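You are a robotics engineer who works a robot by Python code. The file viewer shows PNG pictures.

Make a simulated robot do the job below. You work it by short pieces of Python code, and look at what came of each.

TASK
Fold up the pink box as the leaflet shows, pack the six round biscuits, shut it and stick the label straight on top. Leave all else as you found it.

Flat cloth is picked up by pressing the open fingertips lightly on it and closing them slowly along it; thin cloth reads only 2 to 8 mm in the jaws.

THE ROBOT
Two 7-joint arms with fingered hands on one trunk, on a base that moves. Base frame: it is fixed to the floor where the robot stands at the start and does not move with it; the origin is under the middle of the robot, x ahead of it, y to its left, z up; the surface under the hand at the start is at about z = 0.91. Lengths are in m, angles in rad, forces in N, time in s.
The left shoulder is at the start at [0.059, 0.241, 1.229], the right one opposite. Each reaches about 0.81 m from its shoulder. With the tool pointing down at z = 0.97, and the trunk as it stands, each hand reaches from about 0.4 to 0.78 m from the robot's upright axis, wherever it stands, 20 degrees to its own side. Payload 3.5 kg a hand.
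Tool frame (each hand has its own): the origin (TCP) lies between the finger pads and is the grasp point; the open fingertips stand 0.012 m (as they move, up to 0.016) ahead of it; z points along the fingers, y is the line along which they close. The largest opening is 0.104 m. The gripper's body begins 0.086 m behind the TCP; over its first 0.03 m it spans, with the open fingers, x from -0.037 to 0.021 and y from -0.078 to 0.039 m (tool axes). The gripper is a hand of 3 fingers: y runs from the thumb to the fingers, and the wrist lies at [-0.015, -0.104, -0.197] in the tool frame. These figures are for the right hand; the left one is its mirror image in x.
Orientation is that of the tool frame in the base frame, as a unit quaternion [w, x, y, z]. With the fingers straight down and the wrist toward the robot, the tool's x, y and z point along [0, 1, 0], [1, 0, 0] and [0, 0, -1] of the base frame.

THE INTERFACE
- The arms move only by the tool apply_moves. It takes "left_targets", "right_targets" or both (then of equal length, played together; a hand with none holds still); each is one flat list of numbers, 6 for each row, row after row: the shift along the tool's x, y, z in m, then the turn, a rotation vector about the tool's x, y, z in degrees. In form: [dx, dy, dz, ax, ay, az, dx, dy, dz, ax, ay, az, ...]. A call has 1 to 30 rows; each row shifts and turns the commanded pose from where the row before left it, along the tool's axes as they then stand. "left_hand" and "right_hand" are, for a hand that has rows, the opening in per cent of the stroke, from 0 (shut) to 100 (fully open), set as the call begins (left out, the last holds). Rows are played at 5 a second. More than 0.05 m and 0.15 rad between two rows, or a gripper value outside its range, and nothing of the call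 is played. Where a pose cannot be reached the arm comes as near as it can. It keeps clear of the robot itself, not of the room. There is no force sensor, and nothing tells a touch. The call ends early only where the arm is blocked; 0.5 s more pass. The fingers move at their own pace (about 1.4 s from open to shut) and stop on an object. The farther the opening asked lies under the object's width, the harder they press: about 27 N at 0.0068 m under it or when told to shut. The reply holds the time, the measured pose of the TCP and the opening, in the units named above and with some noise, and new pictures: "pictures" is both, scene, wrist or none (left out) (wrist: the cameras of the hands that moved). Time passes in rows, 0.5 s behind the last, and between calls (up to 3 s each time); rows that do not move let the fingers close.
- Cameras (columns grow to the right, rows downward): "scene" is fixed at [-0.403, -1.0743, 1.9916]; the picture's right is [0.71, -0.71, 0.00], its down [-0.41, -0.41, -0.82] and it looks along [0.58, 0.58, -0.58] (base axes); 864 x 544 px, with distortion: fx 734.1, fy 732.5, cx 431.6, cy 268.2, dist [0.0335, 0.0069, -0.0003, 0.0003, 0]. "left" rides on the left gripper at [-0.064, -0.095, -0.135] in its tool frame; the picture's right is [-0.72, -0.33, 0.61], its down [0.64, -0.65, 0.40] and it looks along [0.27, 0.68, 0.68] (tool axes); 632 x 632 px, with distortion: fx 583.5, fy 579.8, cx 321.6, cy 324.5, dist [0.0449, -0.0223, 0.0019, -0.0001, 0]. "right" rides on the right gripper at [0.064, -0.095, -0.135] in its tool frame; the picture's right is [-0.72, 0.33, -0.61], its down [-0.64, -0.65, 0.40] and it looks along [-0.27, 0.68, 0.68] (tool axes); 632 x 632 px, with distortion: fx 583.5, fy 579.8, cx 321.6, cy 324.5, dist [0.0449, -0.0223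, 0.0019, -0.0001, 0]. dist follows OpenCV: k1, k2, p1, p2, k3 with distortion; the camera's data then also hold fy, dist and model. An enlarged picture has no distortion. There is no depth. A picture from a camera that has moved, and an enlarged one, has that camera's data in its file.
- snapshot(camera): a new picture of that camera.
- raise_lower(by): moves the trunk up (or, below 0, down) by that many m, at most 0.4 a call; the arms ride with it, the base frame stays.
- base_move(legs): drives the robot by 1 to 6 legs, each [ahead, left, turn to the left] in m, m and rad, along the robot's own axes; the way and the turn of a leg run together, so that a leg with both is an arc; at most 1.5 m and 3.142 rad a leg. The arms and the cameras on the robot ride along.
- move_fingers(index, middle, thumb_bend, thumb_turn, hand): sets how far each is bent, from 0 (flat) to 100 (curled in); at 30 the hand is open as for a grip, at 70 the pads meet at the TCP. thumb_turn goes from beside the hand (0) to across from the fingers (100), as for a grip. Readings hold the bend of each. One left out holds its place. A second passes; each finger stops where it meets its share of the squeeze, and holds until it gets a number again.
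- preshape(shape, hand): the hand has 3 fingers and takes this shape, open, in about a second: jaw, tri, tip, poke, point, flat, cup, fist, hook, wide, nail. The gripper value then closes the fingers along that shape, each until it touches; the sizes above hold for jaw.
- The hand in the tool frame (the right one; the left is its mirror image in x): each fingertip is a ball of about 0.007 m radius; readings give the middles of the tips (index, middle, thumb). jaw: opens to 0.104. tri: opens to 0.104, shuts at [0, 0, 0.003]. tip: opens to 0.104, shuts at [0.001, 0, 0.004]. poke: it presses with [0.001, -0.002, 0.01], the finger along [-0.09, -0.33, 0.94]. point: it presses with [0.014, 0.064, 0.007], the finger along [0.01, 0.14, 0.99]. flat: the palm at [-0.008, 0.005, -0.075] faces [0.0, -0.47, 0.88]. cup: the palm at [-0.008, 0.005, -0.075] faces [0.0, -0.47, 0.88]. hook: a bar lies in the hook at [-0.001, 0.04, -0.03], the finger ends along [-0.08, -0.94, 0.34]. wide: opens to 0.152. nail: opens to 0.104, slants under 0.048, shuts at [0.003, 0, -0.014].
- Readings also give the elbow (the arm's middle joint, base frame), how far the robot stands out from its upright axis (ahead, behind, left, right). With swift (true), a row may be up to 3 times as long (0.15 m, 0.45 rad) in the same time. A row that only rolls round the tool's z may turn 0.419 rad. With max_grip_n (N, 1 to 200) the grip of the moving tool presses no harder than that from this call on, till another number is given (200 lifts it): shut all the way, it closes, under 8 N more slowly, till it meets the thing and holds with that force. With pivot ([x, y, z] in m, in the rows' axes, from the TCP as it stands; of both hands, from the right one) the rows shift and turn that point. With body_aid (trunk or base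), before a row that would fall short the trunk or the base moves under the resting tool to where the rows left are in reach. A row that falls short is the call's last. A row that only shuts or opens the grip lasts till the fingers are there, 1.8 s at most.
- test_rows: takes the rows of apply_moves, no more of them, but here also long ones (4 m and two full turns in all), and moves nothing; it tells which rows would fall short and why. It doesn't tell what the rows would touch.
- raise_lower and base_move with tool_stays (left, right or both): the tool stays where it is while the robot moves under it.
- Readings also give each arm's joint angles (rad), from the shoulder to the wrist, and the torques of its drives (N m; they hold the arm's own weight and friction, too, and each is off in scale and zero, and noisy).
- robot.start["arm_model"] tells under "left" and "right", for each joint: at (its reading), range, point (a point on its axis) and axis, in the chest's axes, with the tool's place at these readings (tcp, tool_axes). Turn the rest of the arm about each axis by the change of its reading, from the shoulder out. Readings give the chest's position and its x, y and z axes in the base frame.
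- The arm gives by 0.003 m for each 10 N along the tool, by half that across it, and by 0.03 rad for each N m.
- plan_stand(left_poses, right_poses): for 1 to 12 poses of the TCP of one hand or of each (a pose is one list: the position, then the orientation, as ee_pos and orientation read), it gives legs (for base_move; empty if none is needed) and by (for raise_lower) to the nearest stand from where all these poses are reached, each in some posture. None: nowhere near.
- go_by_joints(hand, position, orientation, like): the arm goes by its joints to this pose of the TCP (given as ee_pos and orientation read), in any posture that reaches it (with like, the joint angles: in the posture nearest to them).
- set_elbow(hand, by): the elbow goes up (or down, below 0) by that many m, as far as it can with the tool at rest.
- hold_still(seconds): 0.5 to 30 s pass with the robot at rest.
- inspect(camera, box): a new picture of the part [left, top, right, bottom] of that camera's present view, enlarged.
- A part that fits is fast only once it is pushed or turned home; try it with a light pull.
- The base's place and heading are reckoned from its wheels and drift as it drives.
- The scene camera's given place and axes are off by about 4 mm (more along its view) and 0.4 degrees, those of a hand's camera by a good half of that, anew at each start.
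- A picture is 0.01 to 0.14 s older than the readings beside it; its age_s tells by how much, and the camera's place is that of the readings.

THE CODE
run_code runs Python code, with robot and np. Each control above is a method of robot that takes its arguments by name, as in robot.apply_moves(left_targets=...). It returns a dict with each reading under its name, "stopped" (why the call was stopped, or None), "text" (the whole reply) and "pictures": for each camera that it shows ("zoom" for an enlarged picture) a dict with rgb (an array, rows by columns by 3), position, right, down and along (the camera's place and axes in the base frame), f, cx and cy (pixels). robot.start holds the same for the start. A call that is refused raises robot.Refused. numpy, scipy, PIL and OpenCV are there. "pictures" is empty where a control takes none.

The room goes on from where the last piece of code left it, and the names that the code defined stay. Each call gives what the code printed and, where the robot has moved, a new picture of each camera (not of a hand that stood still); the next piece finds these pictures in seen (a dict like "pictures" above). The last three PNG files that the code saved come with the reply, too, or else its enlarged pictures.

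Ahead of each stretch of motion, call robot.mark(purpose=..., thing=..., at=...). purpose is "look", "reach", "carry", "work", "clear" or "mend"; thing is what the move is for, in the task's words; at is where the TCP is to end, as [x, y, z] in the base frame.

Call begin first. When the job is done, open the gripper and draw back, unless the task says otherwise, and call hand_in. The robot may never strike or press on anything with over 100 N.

Request:
begin()

```text
The code runs in /workdir/runs/start0.
clock: 0.0
left_ee_pos: [0.4469, 0.3528, 1.122]
left_orientation: [0.0, 0.707, 0.707, 0.0]
left_grip_width: 0.104
left_shape: jaw
left_bend: [30.0, 30.0, 30.0, 97.0]
left_fingertips: [[-0.0055, 0.0582, 0.0021], [0.0108, 0.0587, 0.0043], [0.0001, -0.0595, 0.0018]]
left_joint angles: [0.806, 0.946, -0.059, 2.164, 1.035, -1.908, 0.536]
left_joint torques: [9.37, 5.63, 3.89, 1.63, -0.31, 0.57, 0.08]
left_elbow: [0.1958, 0.4869, 1.1103]
right_ee_pos: [0.4673, -0.0622, 1.0028]
right_orientation: [0.0, 0.707, 0.707, 0.0]
right_grip_width: 0.1035
right_shape: jaw
right_bend: [30.0, 30.0, 30.0, 97.0]
right_fingertips: [[0.0063, 0.0582, 0.003], [-0.0108, 0.0593, 0.0044], [-0.0004, -0.0591, 0.0024]]
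right_joint angles: [0.62, -0.131, -0.503, 2.066, -0.197, -2.004, 0.405]
right_joint torques: [12.17, -3.78, 0.2, 3.21, -0.15, 0.3, 0.03]
right_elbow: [0.2251, -0.1863, 0.9814]
trunk travel left (down, up): [-0.325, 0.429]
robot x, y, heading: [0.0038, 0.0006, -0.002]
stands out: [0.544, 0.24, 0.561, 0.3]
chest position: [0.0402, 0.0002, 1.2306]
chest axes: [[0.9941, 0.0, -0.1082], [0.0, 1.0, 0.0], [0.1082, 0.0, 0.9941]]
at 0 s; pictures: scene, right, left
```

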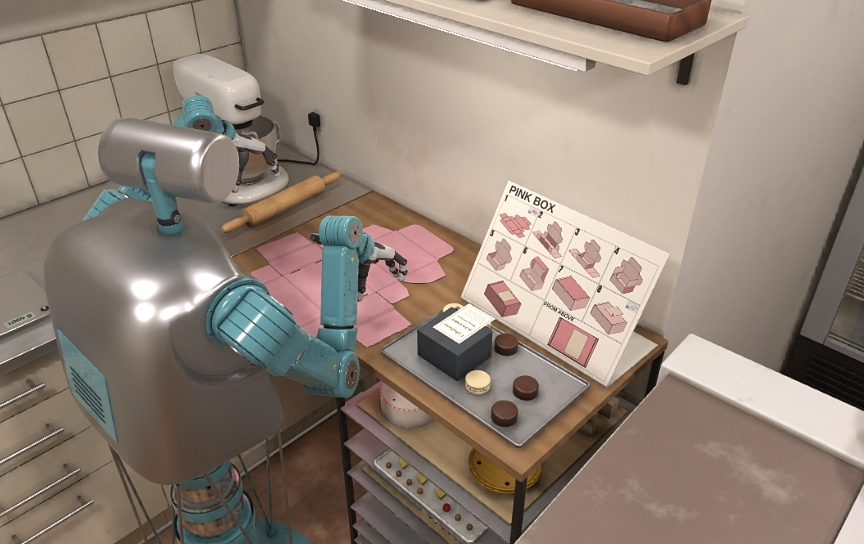

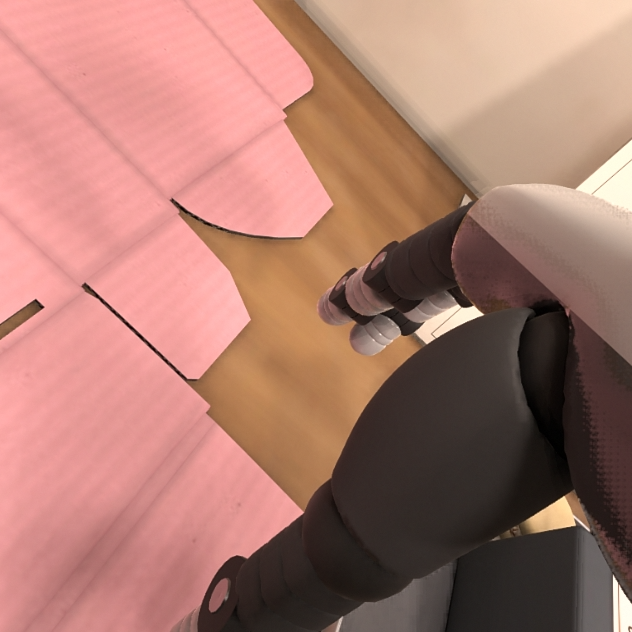

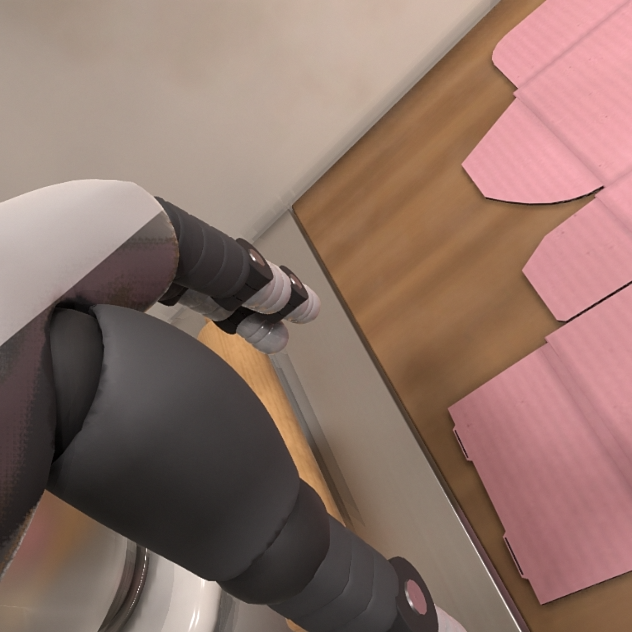

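```python
from PIL import Image
print(robot.start.keys())
print(robot.start['arm_model'])
r=robot.inspect(camera='scene',box=[465,175,675,390]); Image.fromarray(r['pictures']['zoom']['rgb']).save('a.png')
print(r['text'])
print({k:v for k,v in r['pictures']['zoom'].items() if k!='rgb'}, r['pictures']['zoom']['rgb'].shape)
r=robot.inspect(camera='scene',box=[375,285,605,455]); Image.fromarray(r['pictures']['zoom']['rgb']).save('b.png')
r=robot.inspect(camera='scene',box=[230,195,470,360]); Image.fromarray(r['pictures']['zoom']['rgb']).save('c.png')
```

```text
dict_keys(['stopped', 'text', 'clock', 'left_ee_pos', 'left_orientation', 'left_grip_width', 'left_shape', 'left_bend', 'left_fingertips', 'left_joint angles', 'left_joint torques', 'left_elbow', 'right_ee_pos', 'right_orientation', 'right_grip_width', 'right_shape', 'right_bend', 'right_fingertips', 'right_joint angles', 'right_joint torques', 'right_elbow', 'trunk travel left (down, up)', 'robot x, y, heading', 'stands out', 'chest position', 'chest axes', 'pictures', 'arm_model'])
{'left': {'at': [0.80634, 0.94579, -0.05952, 2.16403, 1.03446, -1.90677, 0.53617], 'range': [[-1.15192, 2.96706], [-0.40143, 2.56563], [-2.56563, 2.56563], [0.03491, 2.51327], [-2.86234, 2.86234], [-2.00713, 2.00713], [-3.00197, 3.00197]], 'point': [[0.02, 0.1735, 0.0], [0.02, 0.2405, 0.0], [0.0582, 0.3139, -0.0366], [0.1682, 0.4841, -0.1024], [0.2225, 0.4599, -0.0301], [0.2918, 0.3686, 0.1206], [0.3294, 0.3686, 0.0805]], 'axis': [[0.0, -1.0, 0.0], [0.6922, 0.0, 0.7217], [-0.4223, -0.8109, 0.405], [0.543, -0.5841, -0.6033], [-0.3657, 0.4823, -0.796], [-0.3723, -0.8597, -0.3498], [-0.6848, 0.0, 0.7288]], 'slides': [False, False, False, False, False, False, False], 'tcp': [0.4169, 0.3535, -0.0642], 'tool_axes': [[0.0, 1.0, 0.0], [0.9941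, 0.0, 0.1083], [0.1083, 0.0, -0.9941]]}, 'right': {'at': [0.61994, -0.1316, -0.50283, 2.06647, -0.1974, -2.00346, 0.40474], 'range': [[-1.15192, 2.96706], [-0.40143, 2.56563], [-2.56563, 2.56563], [0.03491, 2.51327], [-2.86234, 2.86234], [-2.00713, 2.00713], [-3.00197, 3.00197]], 'point': [[0.02, -0.1735, 0.0], [0.02, -0.2405, 0.0], [0.0721, -0.2287, -0.073], [0.2132, -0.1872, -0.2272], [0.2656, -0.1455, -0.1619], [0.3263, -0.0777, 0.0041], [0.364, -0.0777, -0.036]], 'axis': [[0.0, -1.0, 0.0], [-0.8139, 0.0, -0.581], [0.576, 0.1312, -0.8069], [0.459, -0.8686, 0.1865], [0.3211, 0.3579, 0.8768], [0.2876, -0.919, 0.2698], [0.6846, 0.0002, -0.7289]], 'slides': [False, False, False, False, False, False, False], 'tcp': [0.4515, -0.0626, -0.1807], 'tool_axes': [[-0.0006, 1.0, -0.0003], [0.9941, 0.0007, 0.108], [0.108, -0.0002, -0.9941]]}}
2.53 times; it has an f, cx and cy of its own
{'position': array([-0.403 , -1.0743,  1.9916]), 'right': array([ 0.7051, -0.7091,  0.    ]), 'down': array([-0.4085, -0.4062, -0.8174]), 'along': array([ 0.5796,  0.5764, -0.5761]), 'f': 1855.1, 'cx': 83.5, 'cy': 235.7, 'age_s': 0.108} (544, 864, 3)
at 0 s; pictures: a.png, b.png, c.png
```

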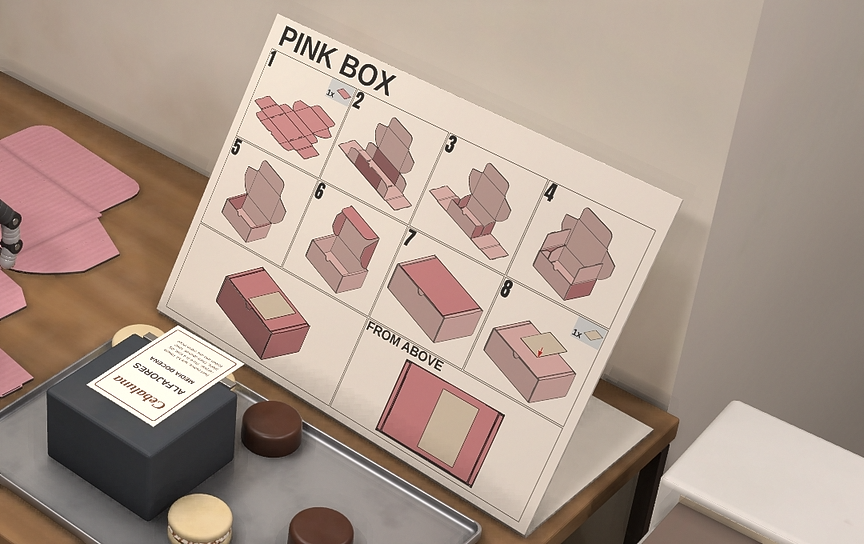

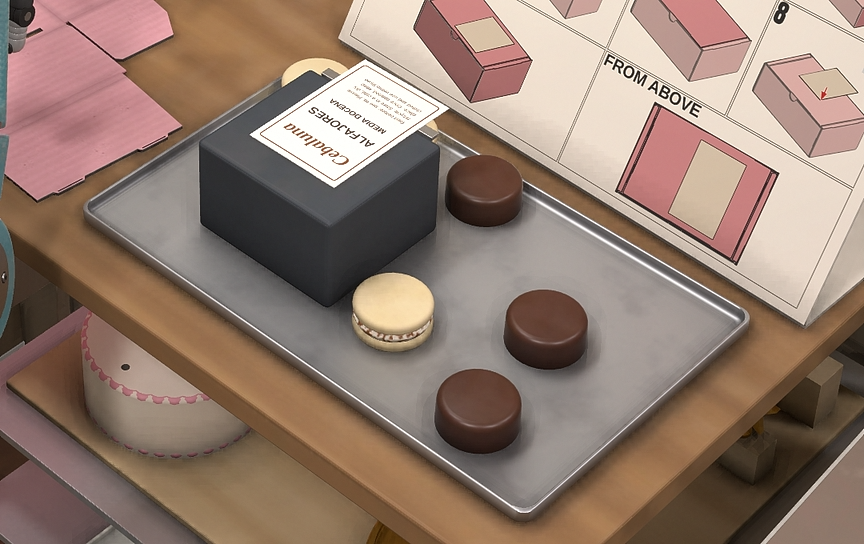

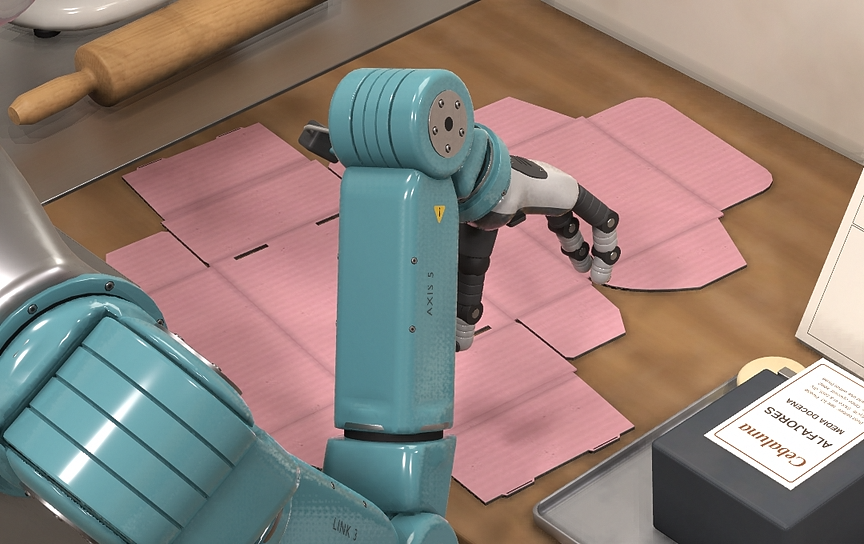

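```python
def zoom(cam,box,name=None):
    r=robot.inspect(camera=cam,box=[int(b) for b in box]); z=r['pictures']['zoom']
    if name: Image.fromarray(z['rgb']).save(name)
    return z
z=zoom('scene',[490,190,590,270],'a.png')
z=zoom('scene',[560,215,660,305],'b.png')
z=zoom('scene',[475,230,565,325],'c.png')
```

```text
at 0 s; pictures: a.png, b.png, c.png
```

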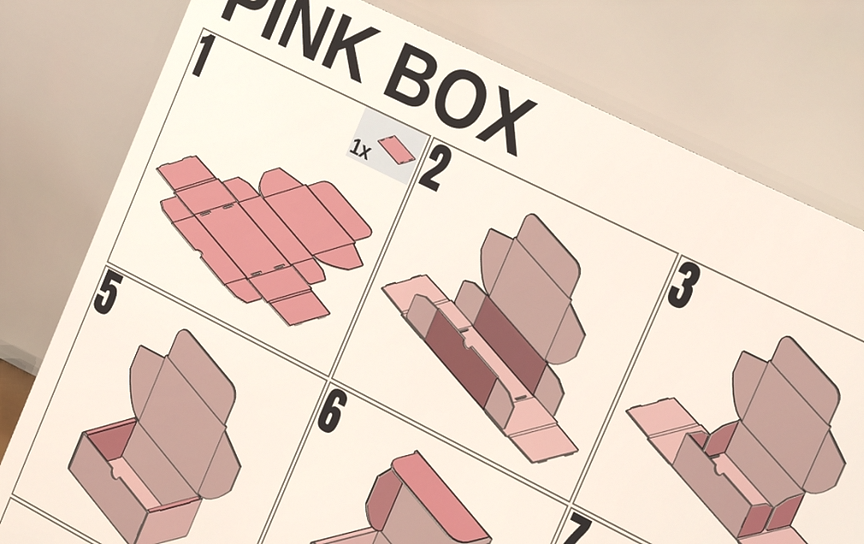

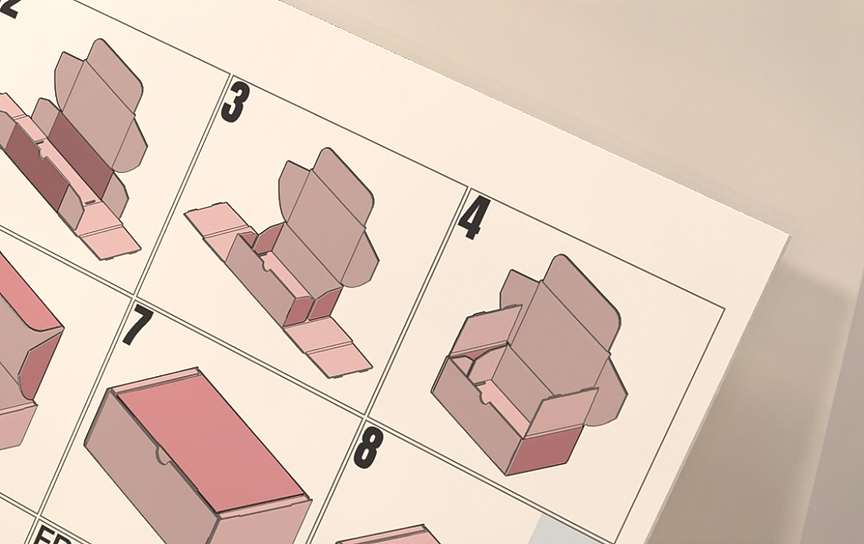

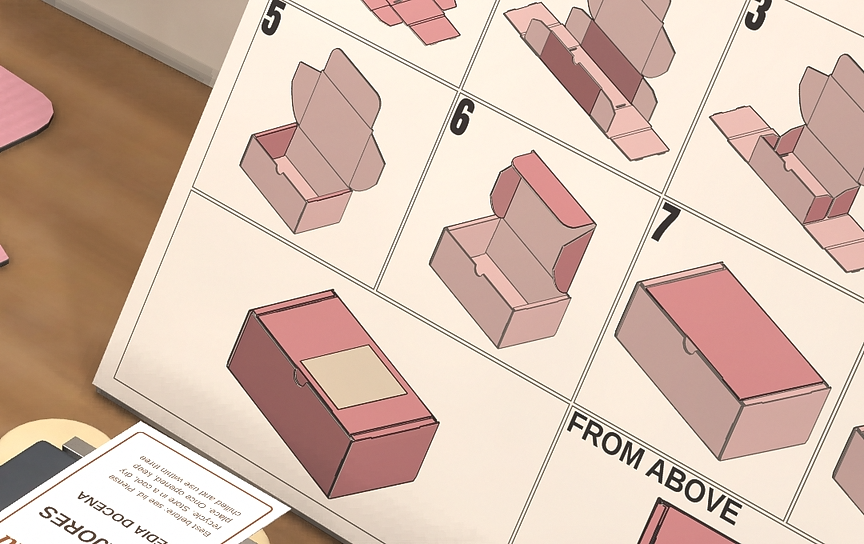

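```python
z=zoom('scene',[540,265,650,375],'a.png')
z=zoom('scene',[410,290,520,375],'b.png')
z=zoom('scene',[0,0,864,544],'c.png')
```

```text
at 0 s; pictures: a.png, b.png, c.png
```

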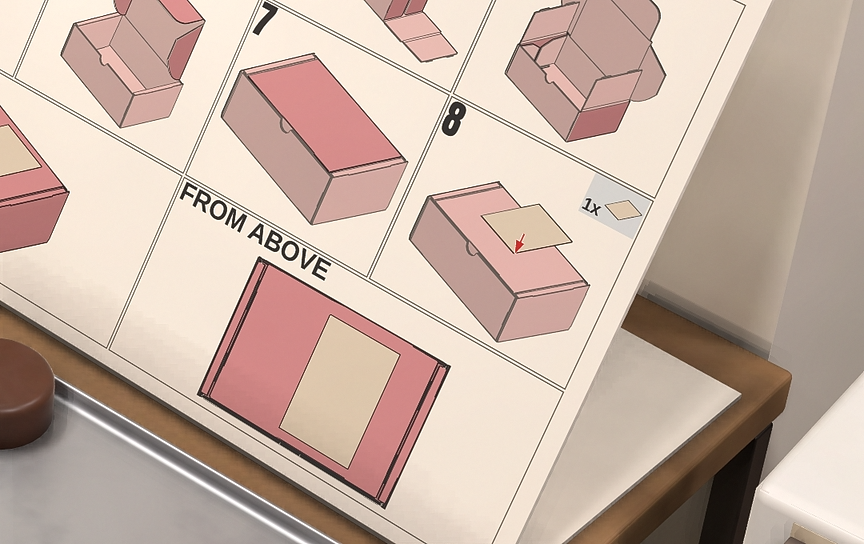

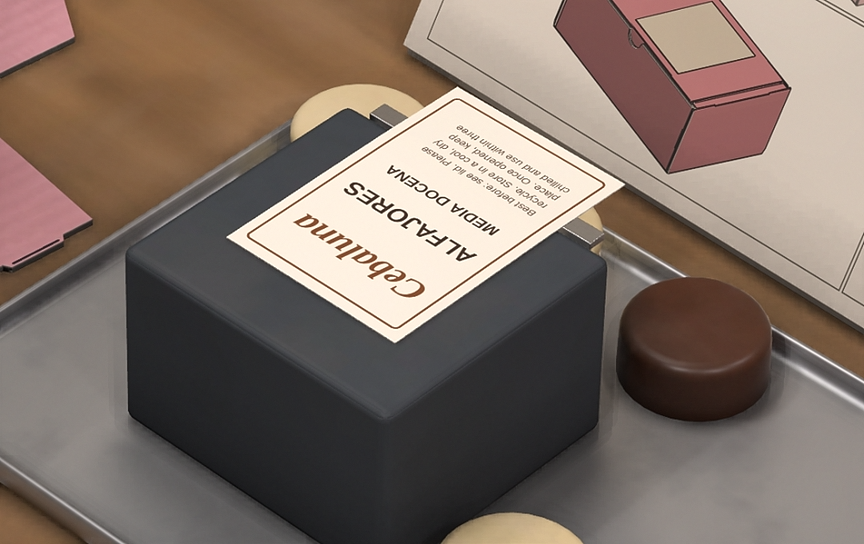

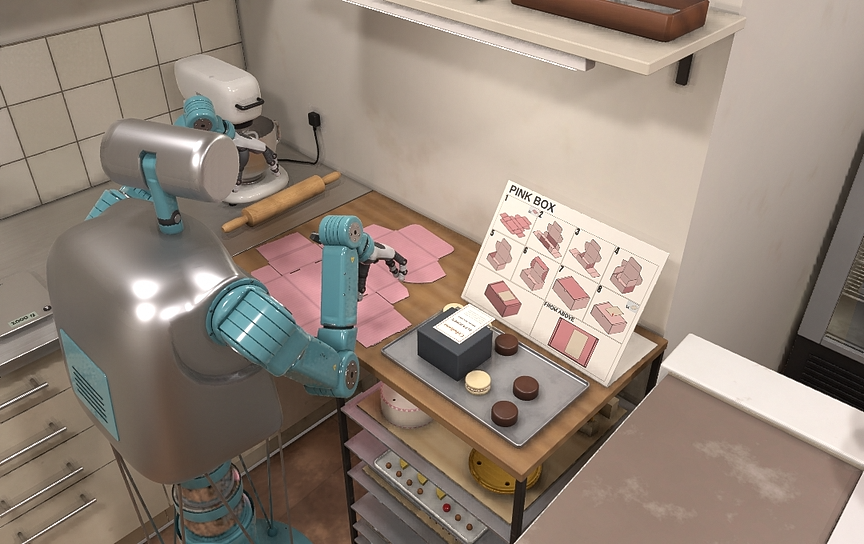

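```python
import cv2
from scipy.spatial.transform import Rotation as Rot
np.set_printoptions(precision=4,suppress=True,linewidth=160)
P0=robot.start['pictures']
for k,v in P0.items(): print(k,{a:b for a,b in v.items() if a!='rgb'})
def proj(p,X):
    X=np.atleast_2d(np.asarray(X,float)); d=X-np.array(p['position'])
    x=d@np.array(p['right']);y=d@np.array(p['down']);z=d@np.array(p['along'])
    z=np.where(z<1e-4,1e-4,z)
    x=x/z;y=y/z
    if p.get('dist') is not None:
        k1,k2,p1,p2,k3=p['dist']; r2=np.minimum(x*x+y*y,1.5)
        s=1+k1*r2+k2*r2**2+k3*r2**3
        x,y=x*s+2*p1*x*y+p2*(r2+2*x*x), y*s+p1*(r2+2*y*y)+2*p2*x*y
    return np.stack([p['f']*x+p['cx'],p.get('fy',p['f'])*y+p['cy']],-1)
def ray(p,uv):
    u,v=uv; x=(u-p['cx'])/p['f']; y=(v-p['cy'])/p.get('fy',p['f'])
    if p.get('dist') is not None:
        k1,k2,p1,p2,k3=p['dist']; x0,y0=x,y
        for i in range(15):
            r2=x*x+y*y; s=1+k1*r2+k2*r2**2+k3*r2**3
            x,y=(x0-(2*p1*x*y+p2*(r2+2*x*x)))/s,(y0-(p1*(r2+2*y*y)+2*p2*x*y))/s
    d=x*np.array(p['right'])+y*np.array(p['down'])+np.array(p['along'])
    return np.array(p['position']),d/np.linalg.norm(d)
def onz(p,uv,z):
    o,d=ray(p,uv); return o+d*(z-o[2])/d[2]
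def tri(*pairs):
    A=np.zeros((3,3));b=np.zeros(3);R=[]
    for p,uv in pairs:
        o,d=ray(p,uv); M=np.eye(3)-np.outer(d,d); A+=M;b+=M@o;R.append((o,M))
    X=np.linalg.solve(A,b); return X,[round(float(np.linalg.norm(M@(X-o))),4) for o,M in R]
def top(p,z,xr,yr,res=0.0005,grid=0.05):
    xs=np.arange(xr[1],xr[0],-res); ys=np.arange(yr[1],yr[0],-res)
    Y,X=np.meshgrid(ys,xs); uv=proj(p,np.stack([X.ravel(),Y.ravel(),np.full(X.size,z)],1)).astype(np.float32)
    im=cv2.remap(np.ascontiguousarray(p['rgb']),uv[:,0].reshape(X.shape),uv[:,1].reshape(X.shape),cv2.INTER_CUBIC)
    if grid:
        for x in np.arange(np.ceil(xr[0]/grid)*grid,xr[1],grid):
            r=int(round((xr[1]-x)/res)); im[r:r+1,::4]=(0,0,255); cv2.putText(im,'%.2f'%x,(2,r-2),0,0.4,(0,255,255),1)
        for y in np.arange(np.ceil(yr[0]/grid)*grid,yr[1],grid):
            c=int(round((yr[1]-y)/res)); im[::4,c:c+1]=(0,0,255); cv2.putText(im,'%.2f'%y,(c+2,12),0,0.4,(0,255,255),1)
    return im
def save(im,n): Image.fromarray(im).save(n)
zs=zoom('scene',[230,195,470,360])
save(top(zs,0.912,(0.2,0.8),(-0.25,0.35),0.0006),'a.png')
save(top(P0['right'],0.912,(0.2,0.8),(-0.25,0.35),0.0006),'b.png')
save(top(P0['left'],0.912,(0.2,0.8),(-0.25,0.35),0.0006),'c.png')
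```

```text
scene {'position': array([-0.403 , -1.0743,  1.9916]), 'right': array([ 0.7051, -0.7091,  0.    ]), 'down': array([-0.4085, -0.4062, -0.8174]), 'along': array([ 0.5796,  0.5764, -0.5761]), 'f': 734.1, 'cx': 431.6, 'cy': 268.2, 'fy': 732.5, 'dist': array([ 0.0335,  0.0069, -0.0003,  0.0003,  0.    ]), 'model': 'radial', 'age_s': 0.108}
right {'position': array([0.3741, 0.0012, 1.137 ]), 'right': array([ 0.3258, -0.7194,  0.6134]), 'down': array([-0.6526, -0.6406, -0.4048]), 'along': array([ 0.6841, -0.2685, -0.6781]), 'f': 583.5, 'cx': 321.6, 'cy': 324.5, 'fy': 579.8, 'dist': array([ 0.0449, -0.0223,  0.0019, -0.0001,  0.    ]), 'model': 'radial', 'age_s': 0.047}
left {'position': array([0.3523, 0.2899, 1.2579]), 'right': array([-0.3258, -0.7191, -0.6139]), 'down': array([-0.6532,  0.6406, -0.4037]), 'along': array([ 0.6835,  0.2696, -0.6784]), 'f': 583.5, 'cx': 321.6, 'cy': 324.5, 'fy': 579.8, 'dist': array([ 0.0449, -0.0223,  0.0019, -0.0001,  0.    ]), 'model': 'radial', 'age_s': 0.044}
at 0 s; pictures: a.png, b.png, c.png
```

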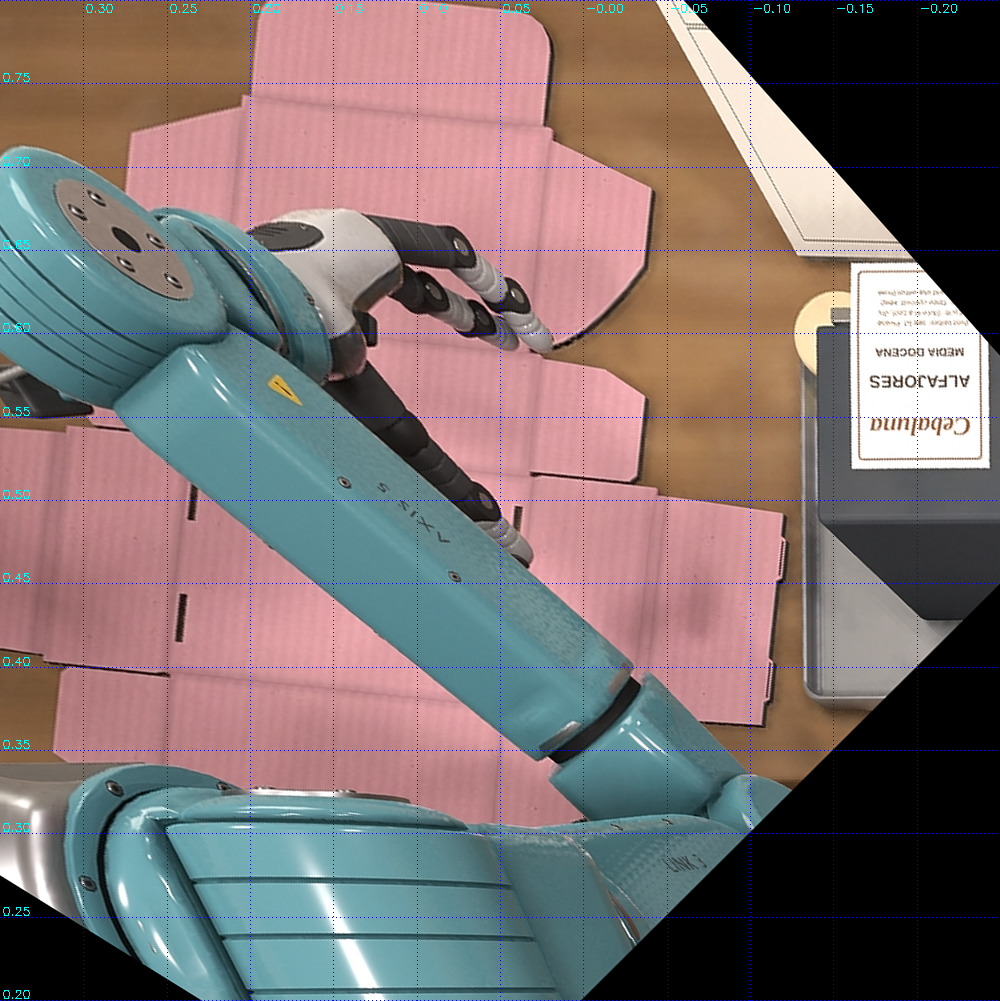

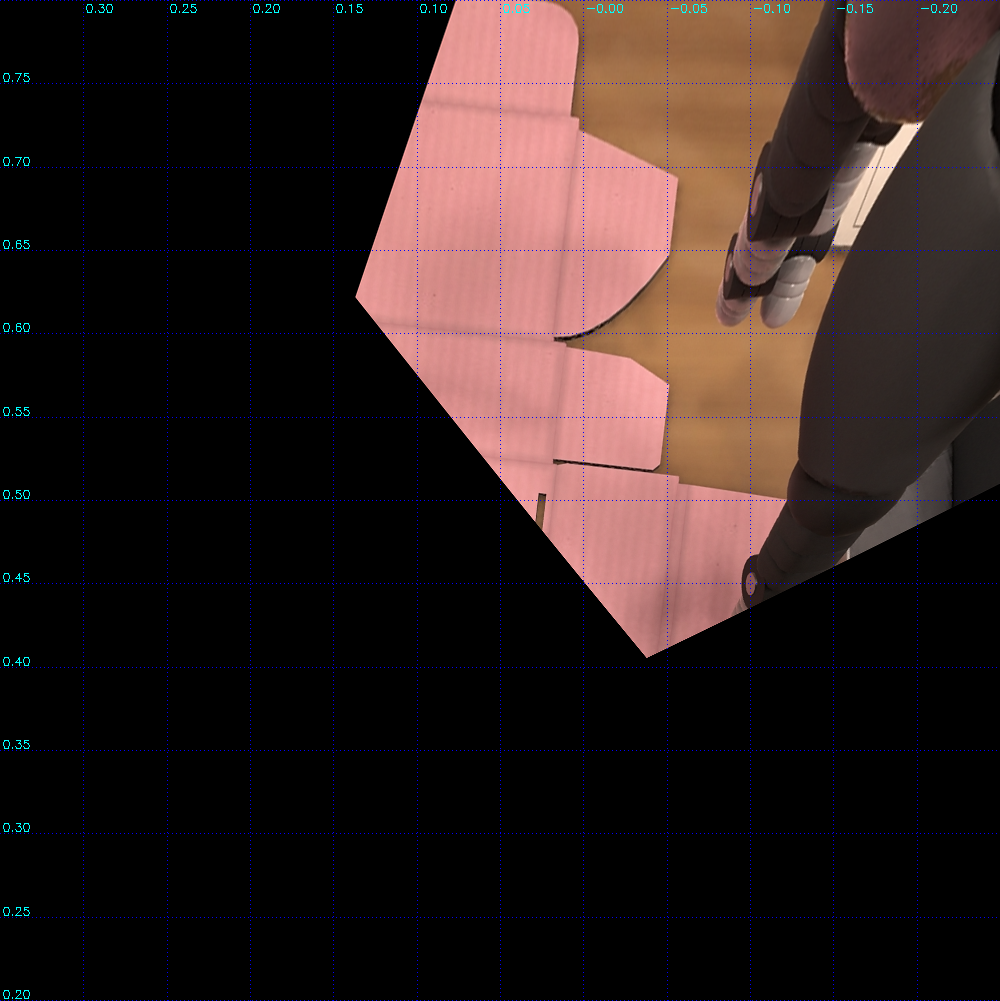

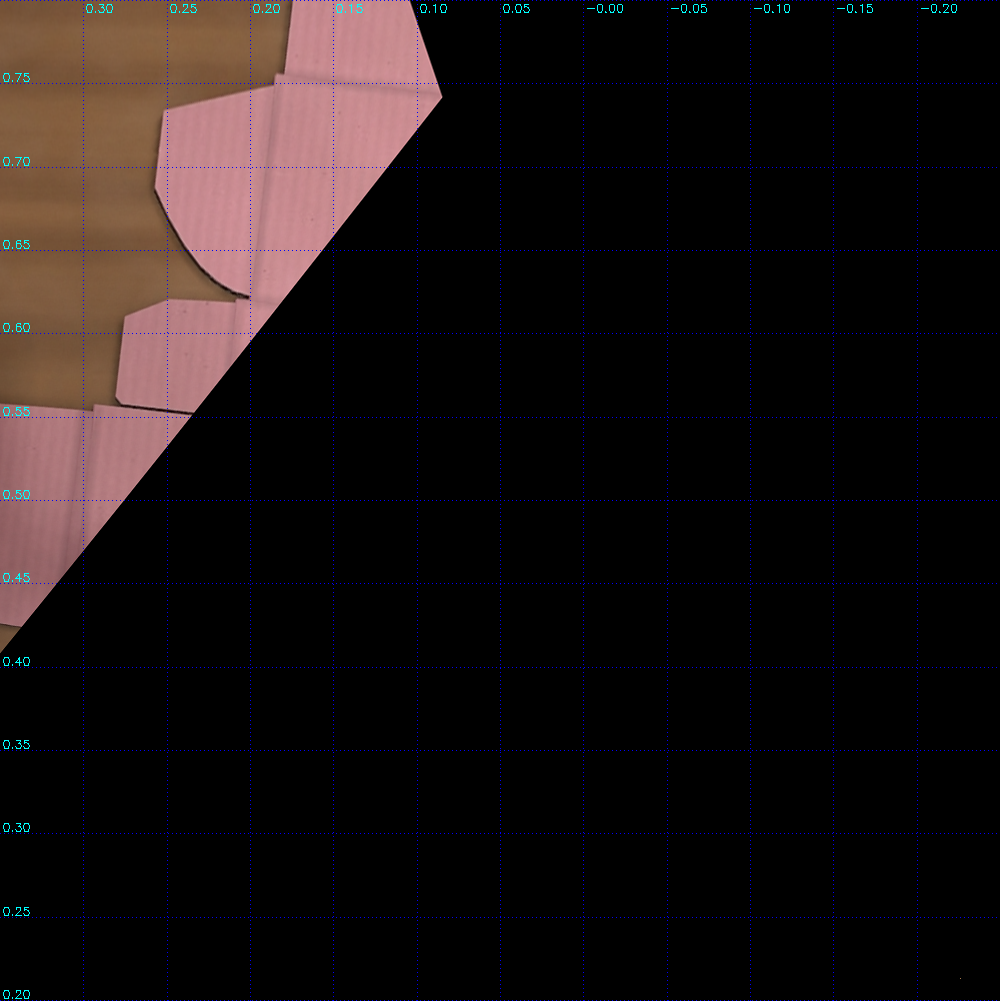

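```python
z1=zoom('left',[432,390,632,620],'a.png')
z2=zoom('right',[140,150,350,400],'b.png')
z3=zoom('scene',[340,270,450,355],'c.png')
```

```text
at 0 s; pictures: a.png, b.png, c.png
```

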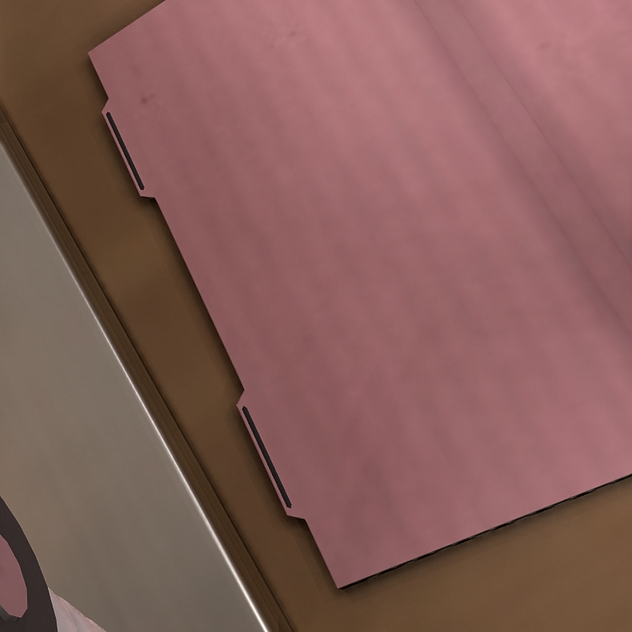

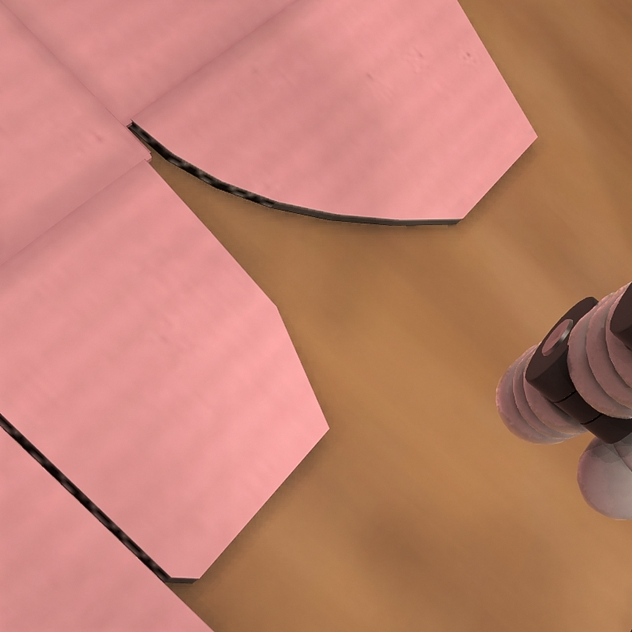

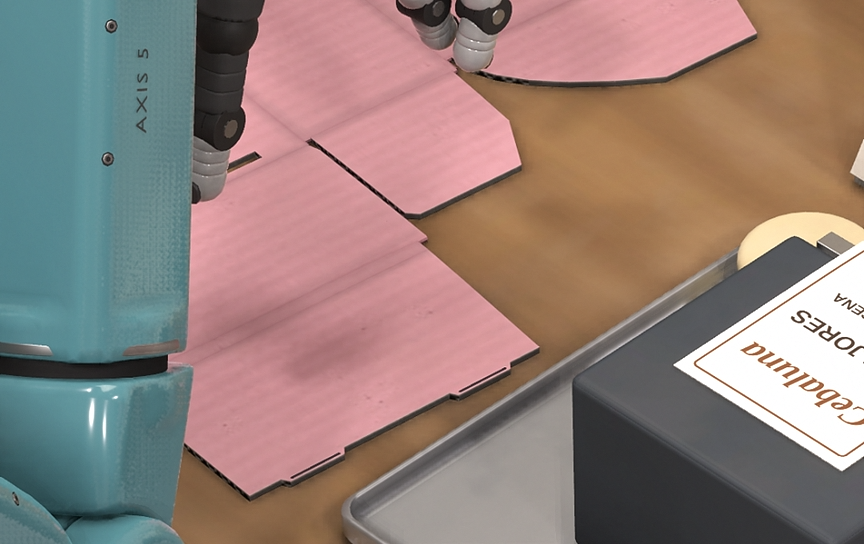

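```python
z4=zoom('scene',[235,220,345,310],'a.png')
z5=zoom('scene',[355,215,465,300],'b.png')
z6=zoom('left',[432,0,632,330],'c.png')
```

```text
at 0 s; pictures: a.png, b.png, c.png
```

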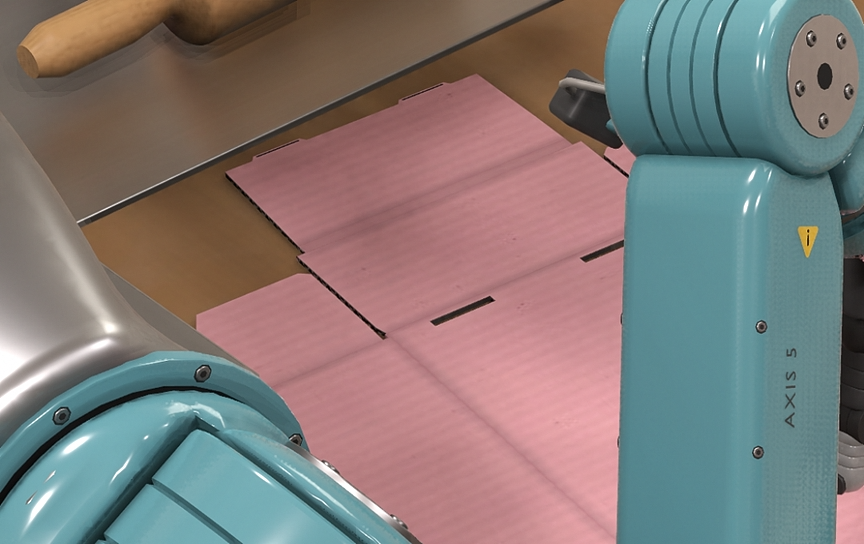

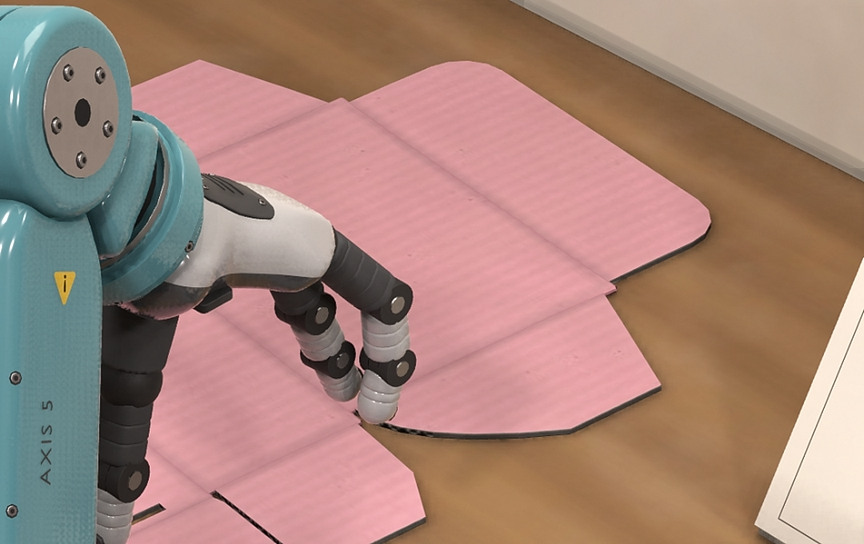

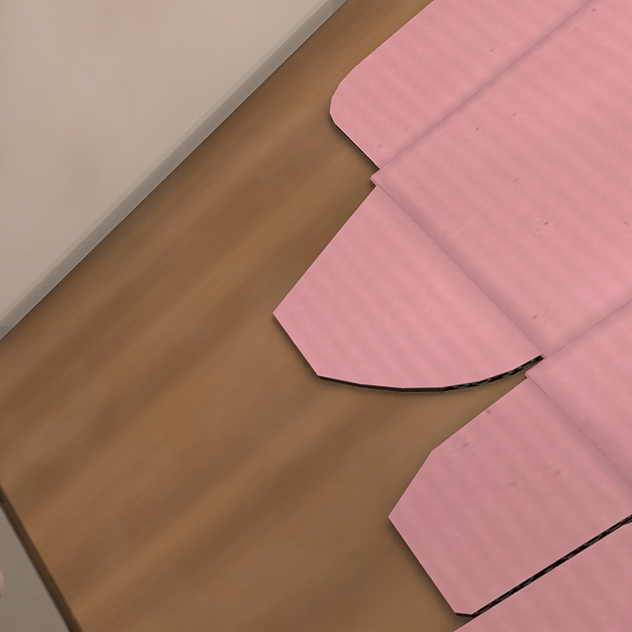

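```python
def Rq(q): return Rot.from_quat([q[1],q[2],q[3],q[0]]).as_matrix()
def qR(R):
    q=Rot.from_matrix(R).as_quat(); return [q[3],q[0],q[1],q[2]]
def pose(r,h): return np.array(r[h+'_ee_pos']),Rq(r[h+'_orientation'])
def tips(r,h):
    p,R=pose(r,h); return p+np.array(r[h+'_fingertips'])@R.T
def mark(p,X,rad=None,col=(0,255,0),im=None):
    im=np.ascontiguousarray(p['rgb']).copy() if im is None else im
    X=np.atleast_2d(X)
    for x,uv in zip(X,proj(p,X)):
        if np.abs(uv).max()>5000: continue
        rr=3 if rad is None else rad*p['f']/((x-p['position'])@p['along'])
        cv2.circle(im,(int(uv[0]*16),int(uv[1]*16)),int(rr*16),col,1,cv2.LINE_AA,4)
    return im
S=robot.start
zr=zoom('right',[300,250,420,370]); zl=zoom('left',[220,250,340,370])
save(np.hstack([mark(zr,tips(S,'right'),0.007),mark(zl,tips(S,'left'),0.007)]),'a.png')
za=zoom('scene',[345,245,420,310]); zb=zoom('scene',[225,130,300,195])
save(np.vstack([mark(za,tips(S,'right'),0.007),mark(zb,tips(S,'left'),0.007)]),'b.png')
save(top(P0['scene'],0.91,(0.2,1.0),(-0.6,0.8),0.001,0.1),'c.png')
```

```text
at 0 s; pictures: a.png, b.png, c.png
```

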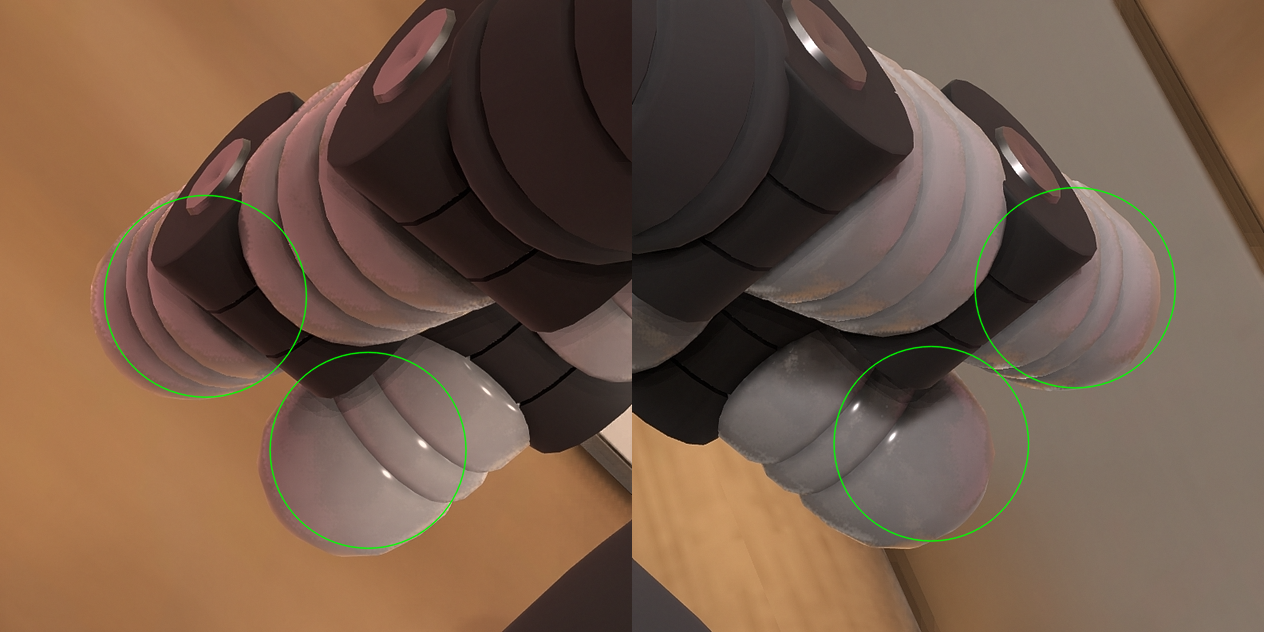

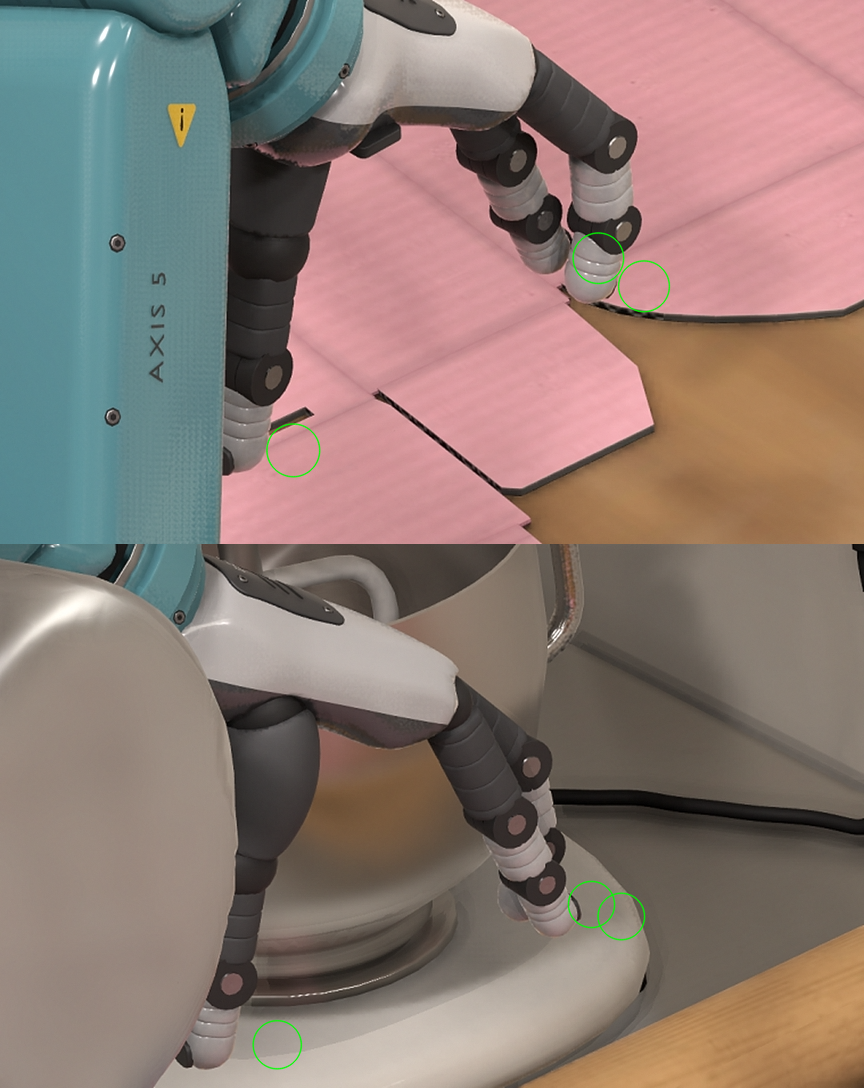

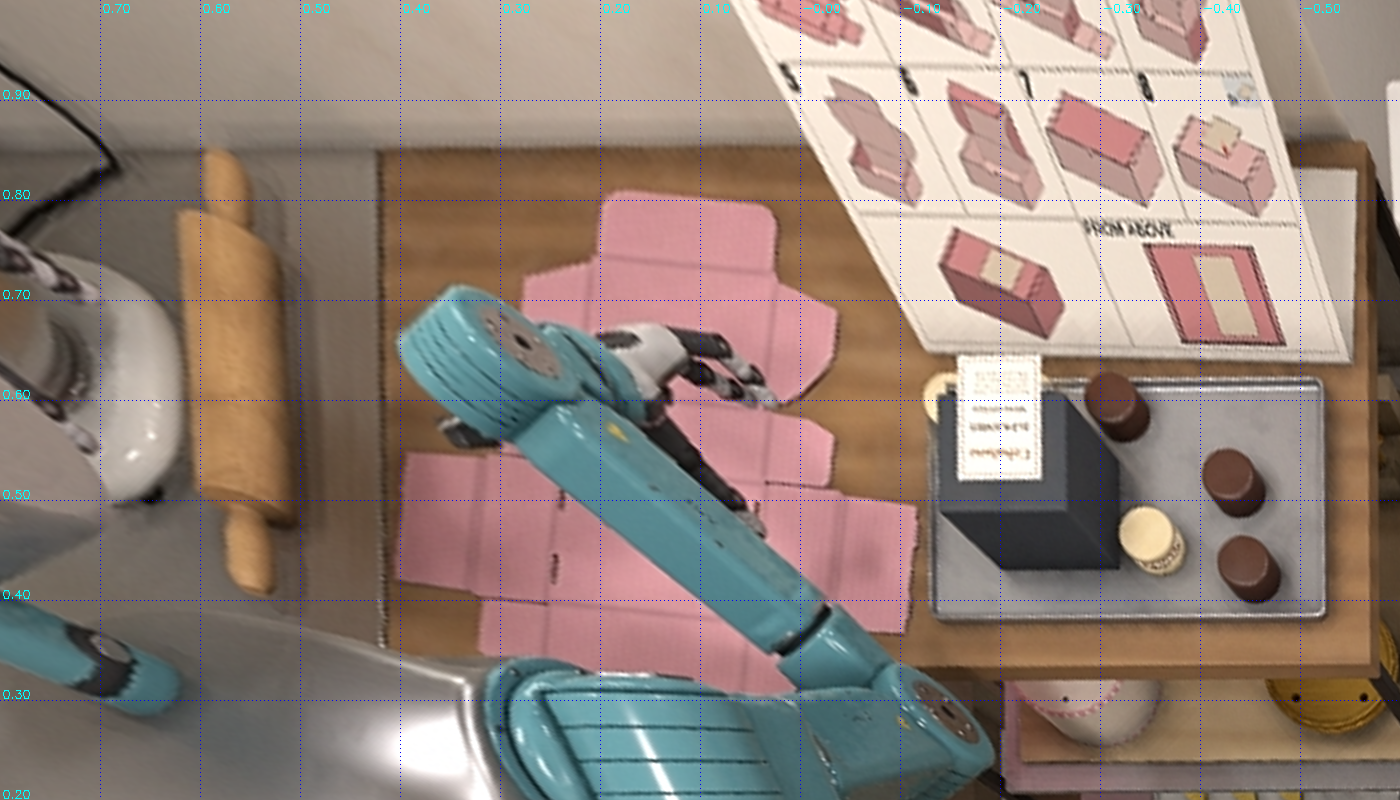

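```python
from scipy.optimize import least_squares
z7=zoom('right',[0,240,240,480],'a.png'); z8=zoom('right',[160,0,350,220],'b.png'); z9=zoom('left',[470,230,632,400],'c.png')
```

```text
at 0 s; pictures: a.png, b.png, c.png
```

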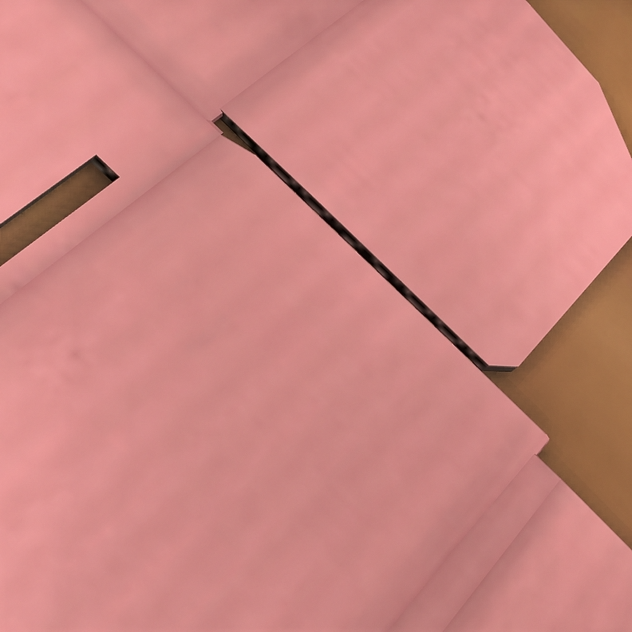

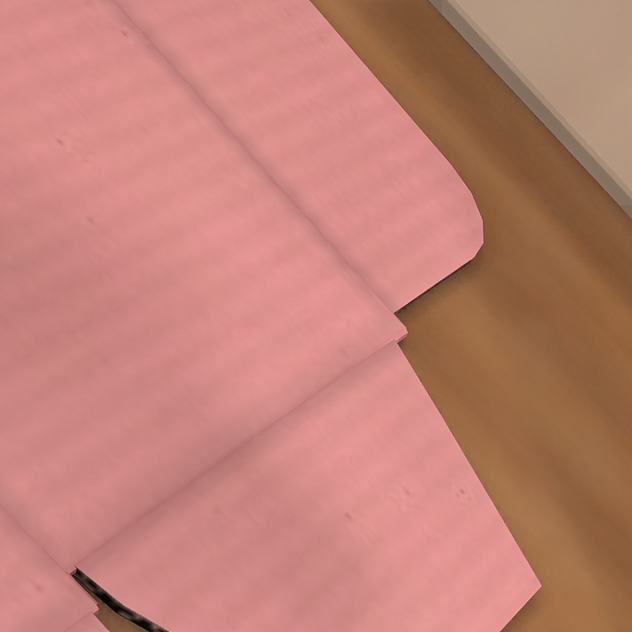

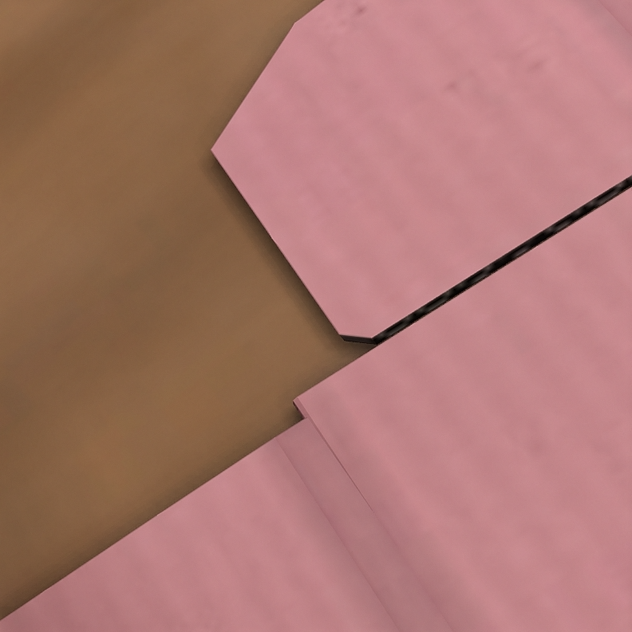

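```python
def corr(p,c):
    q=dict(p); M=np.stack([p['right'],p['down'],p['along']],1)
    M2=M@Rot.from_rotvec(c[3:6]).as_matrix()
    q['position']=np.array(p['position'])+M@c[:3]; q['right'],q['down'],q['along']=M2.T
    return q
# observations: name -> list of (cam, pic, uv)
O={
'Lin_f':[('s',z4,(226,173)),('l',z1,(338,587))],
'Lin_b':[('s',z4,(476,74)),('l',z1,(88,52))],
'Lout_b':[('s',z4,(581,142)),('l',z9,(294,401))],
'Ldust_far':[('s',z5,(199,60)),('l',z6,(273,314))],
'Llid':[('s',z5,(339,98)),('l',z6,(370,178))],
'Rlid':[('s',z5,(616,290)),('r',z8,(407,333))],
'Rdust_far':[('s',z5,(661,386)),('r',z8,(541,586)),('s',z3,(757,34)),('r',z2,(537,137))],
'Rdust_near':[('s',z5,(574,429)),('r',z2,(461,219)),('s',z3,(668,77))],
'Rear1':[('s',z3,(509,120)),('r',z2,(277,306)),('s',za,(637,366))],
'Rear2':[('s',z3,(521,165)),('r',z2,(329,429)),('s',za,(653,425))],
'Rear3':[('s',z3,(417,214)),('r',z2,(199,578)),('s',za,(521,488)),('r',z7,(517,367))],
'Rout_b':[('s',z3,(427,238)),('r',z7,(549,438))],
'Rslot_b':[('s',za,(314,414)),('r',z7,(119,178))],
'Rslot_b2':[('s',za,(307,407)),('r',z7,(97,155))],
'Rbase_b':[('s',za,(379,390)),('r',z7,(222,111))],
'Rlidroot':[('s',za,(561,286)),('r',z2,(132,121))],
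}
tR=tips(S,'right');tL=tips(S,'left')
F=[('s',za,tR[0],(546,250)),('s',za,tR[1],(590,279)),('s',za,tR[2],(241,448)),('s',zb,tL[0],(552,368)),('s',zb,tL[2],(209,501)),
   ('r',zr,tR[0],(192,300)),('r',zr,tR[1],(358,457)),('l',zl,tL[0],(428,290)),('l',zl,tL[1],(265,450))]
names=list(O); ci={'s':0,'l':1,'r':2}
X0=np.array([onz(O[n][1][1],O[n][1][2],0.912) for n in names])
def res(x):
    C=x[:18].reshape(3,6); X=x[18:].reshape(-1,3); out=[]
    for i,n in enumerate(names):
        for c,p,uv in O[n]: out+=list((proj(corr(p,C[ci[c]]),X[i])[0]-uv)/1.2)
    for c,p,Xf,uv in F: out+=list((proj(corr(p,C[ci[c]]),Xf)[0]-uv)/(4 if c=='s' else 14))
    out+=list(C[0]/[.004,.004,.008,.005,.005,.005])+list(C[1]/[.002,.002,.003,.004,.004,.004])+list(C[2]/[.002,.002,.003,.004,.004,.004])
    return np.array(out)
s=least_squares(res,np.r_[np.zeros(18),X0.ravel()],x_scale=0.001)
C=s.x[:18].reshape(3,6); print(C, s.cost)
for n,x in zip(names,s.x[18:].reshape(-1,3)): print(n,x)
```

```text
[[ 0.0015  0.0004  0.0061 -0.0011  0.0078  0.0075]
 [ 0.0012 -0.0004  0.0019 -0.0005  0.002   0.0005]
 [ 0.0005 -0.0004  0.0008 -0.0001  0.0014  0.0014]] 11.078613773650241
Lin_f [0.4318 0.3849 0.9135]
Lin_b [0.557  0.37   0.9144]
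Lout_b [0.5554 0.293  0.9133]
Ldust_far [0.7281 0.2516 0.914 ]
Llid [0.7492 0.1854 0.9145]
Rlid [0.7286 0.0016 0.913 ]
Rdust_far [ 0.6927 -0.0574  0.9135]
Rdust_near [ 0.6484 -0.0521  0.9126]
Rear1 [ 0.5851 -0.0287  0.9141]
Rear2 [ 0.569  -0.0518  0.9137]
Rear3 [ 0.5217 -0.0461  0.914 ]
Rout_b [ 0.515  -0.0577  0.913 ]
Rslot_b [0.5037 0.0214 0.9145]
Rslot_b2 [0.505  0.0261 0.9138]
Rbase_b [0.5256 0.0178 0.9131]
Rlidroot [0.5982 0.0171 0.9132]
at 0 s; pictures: none, as the robot has not moved
```

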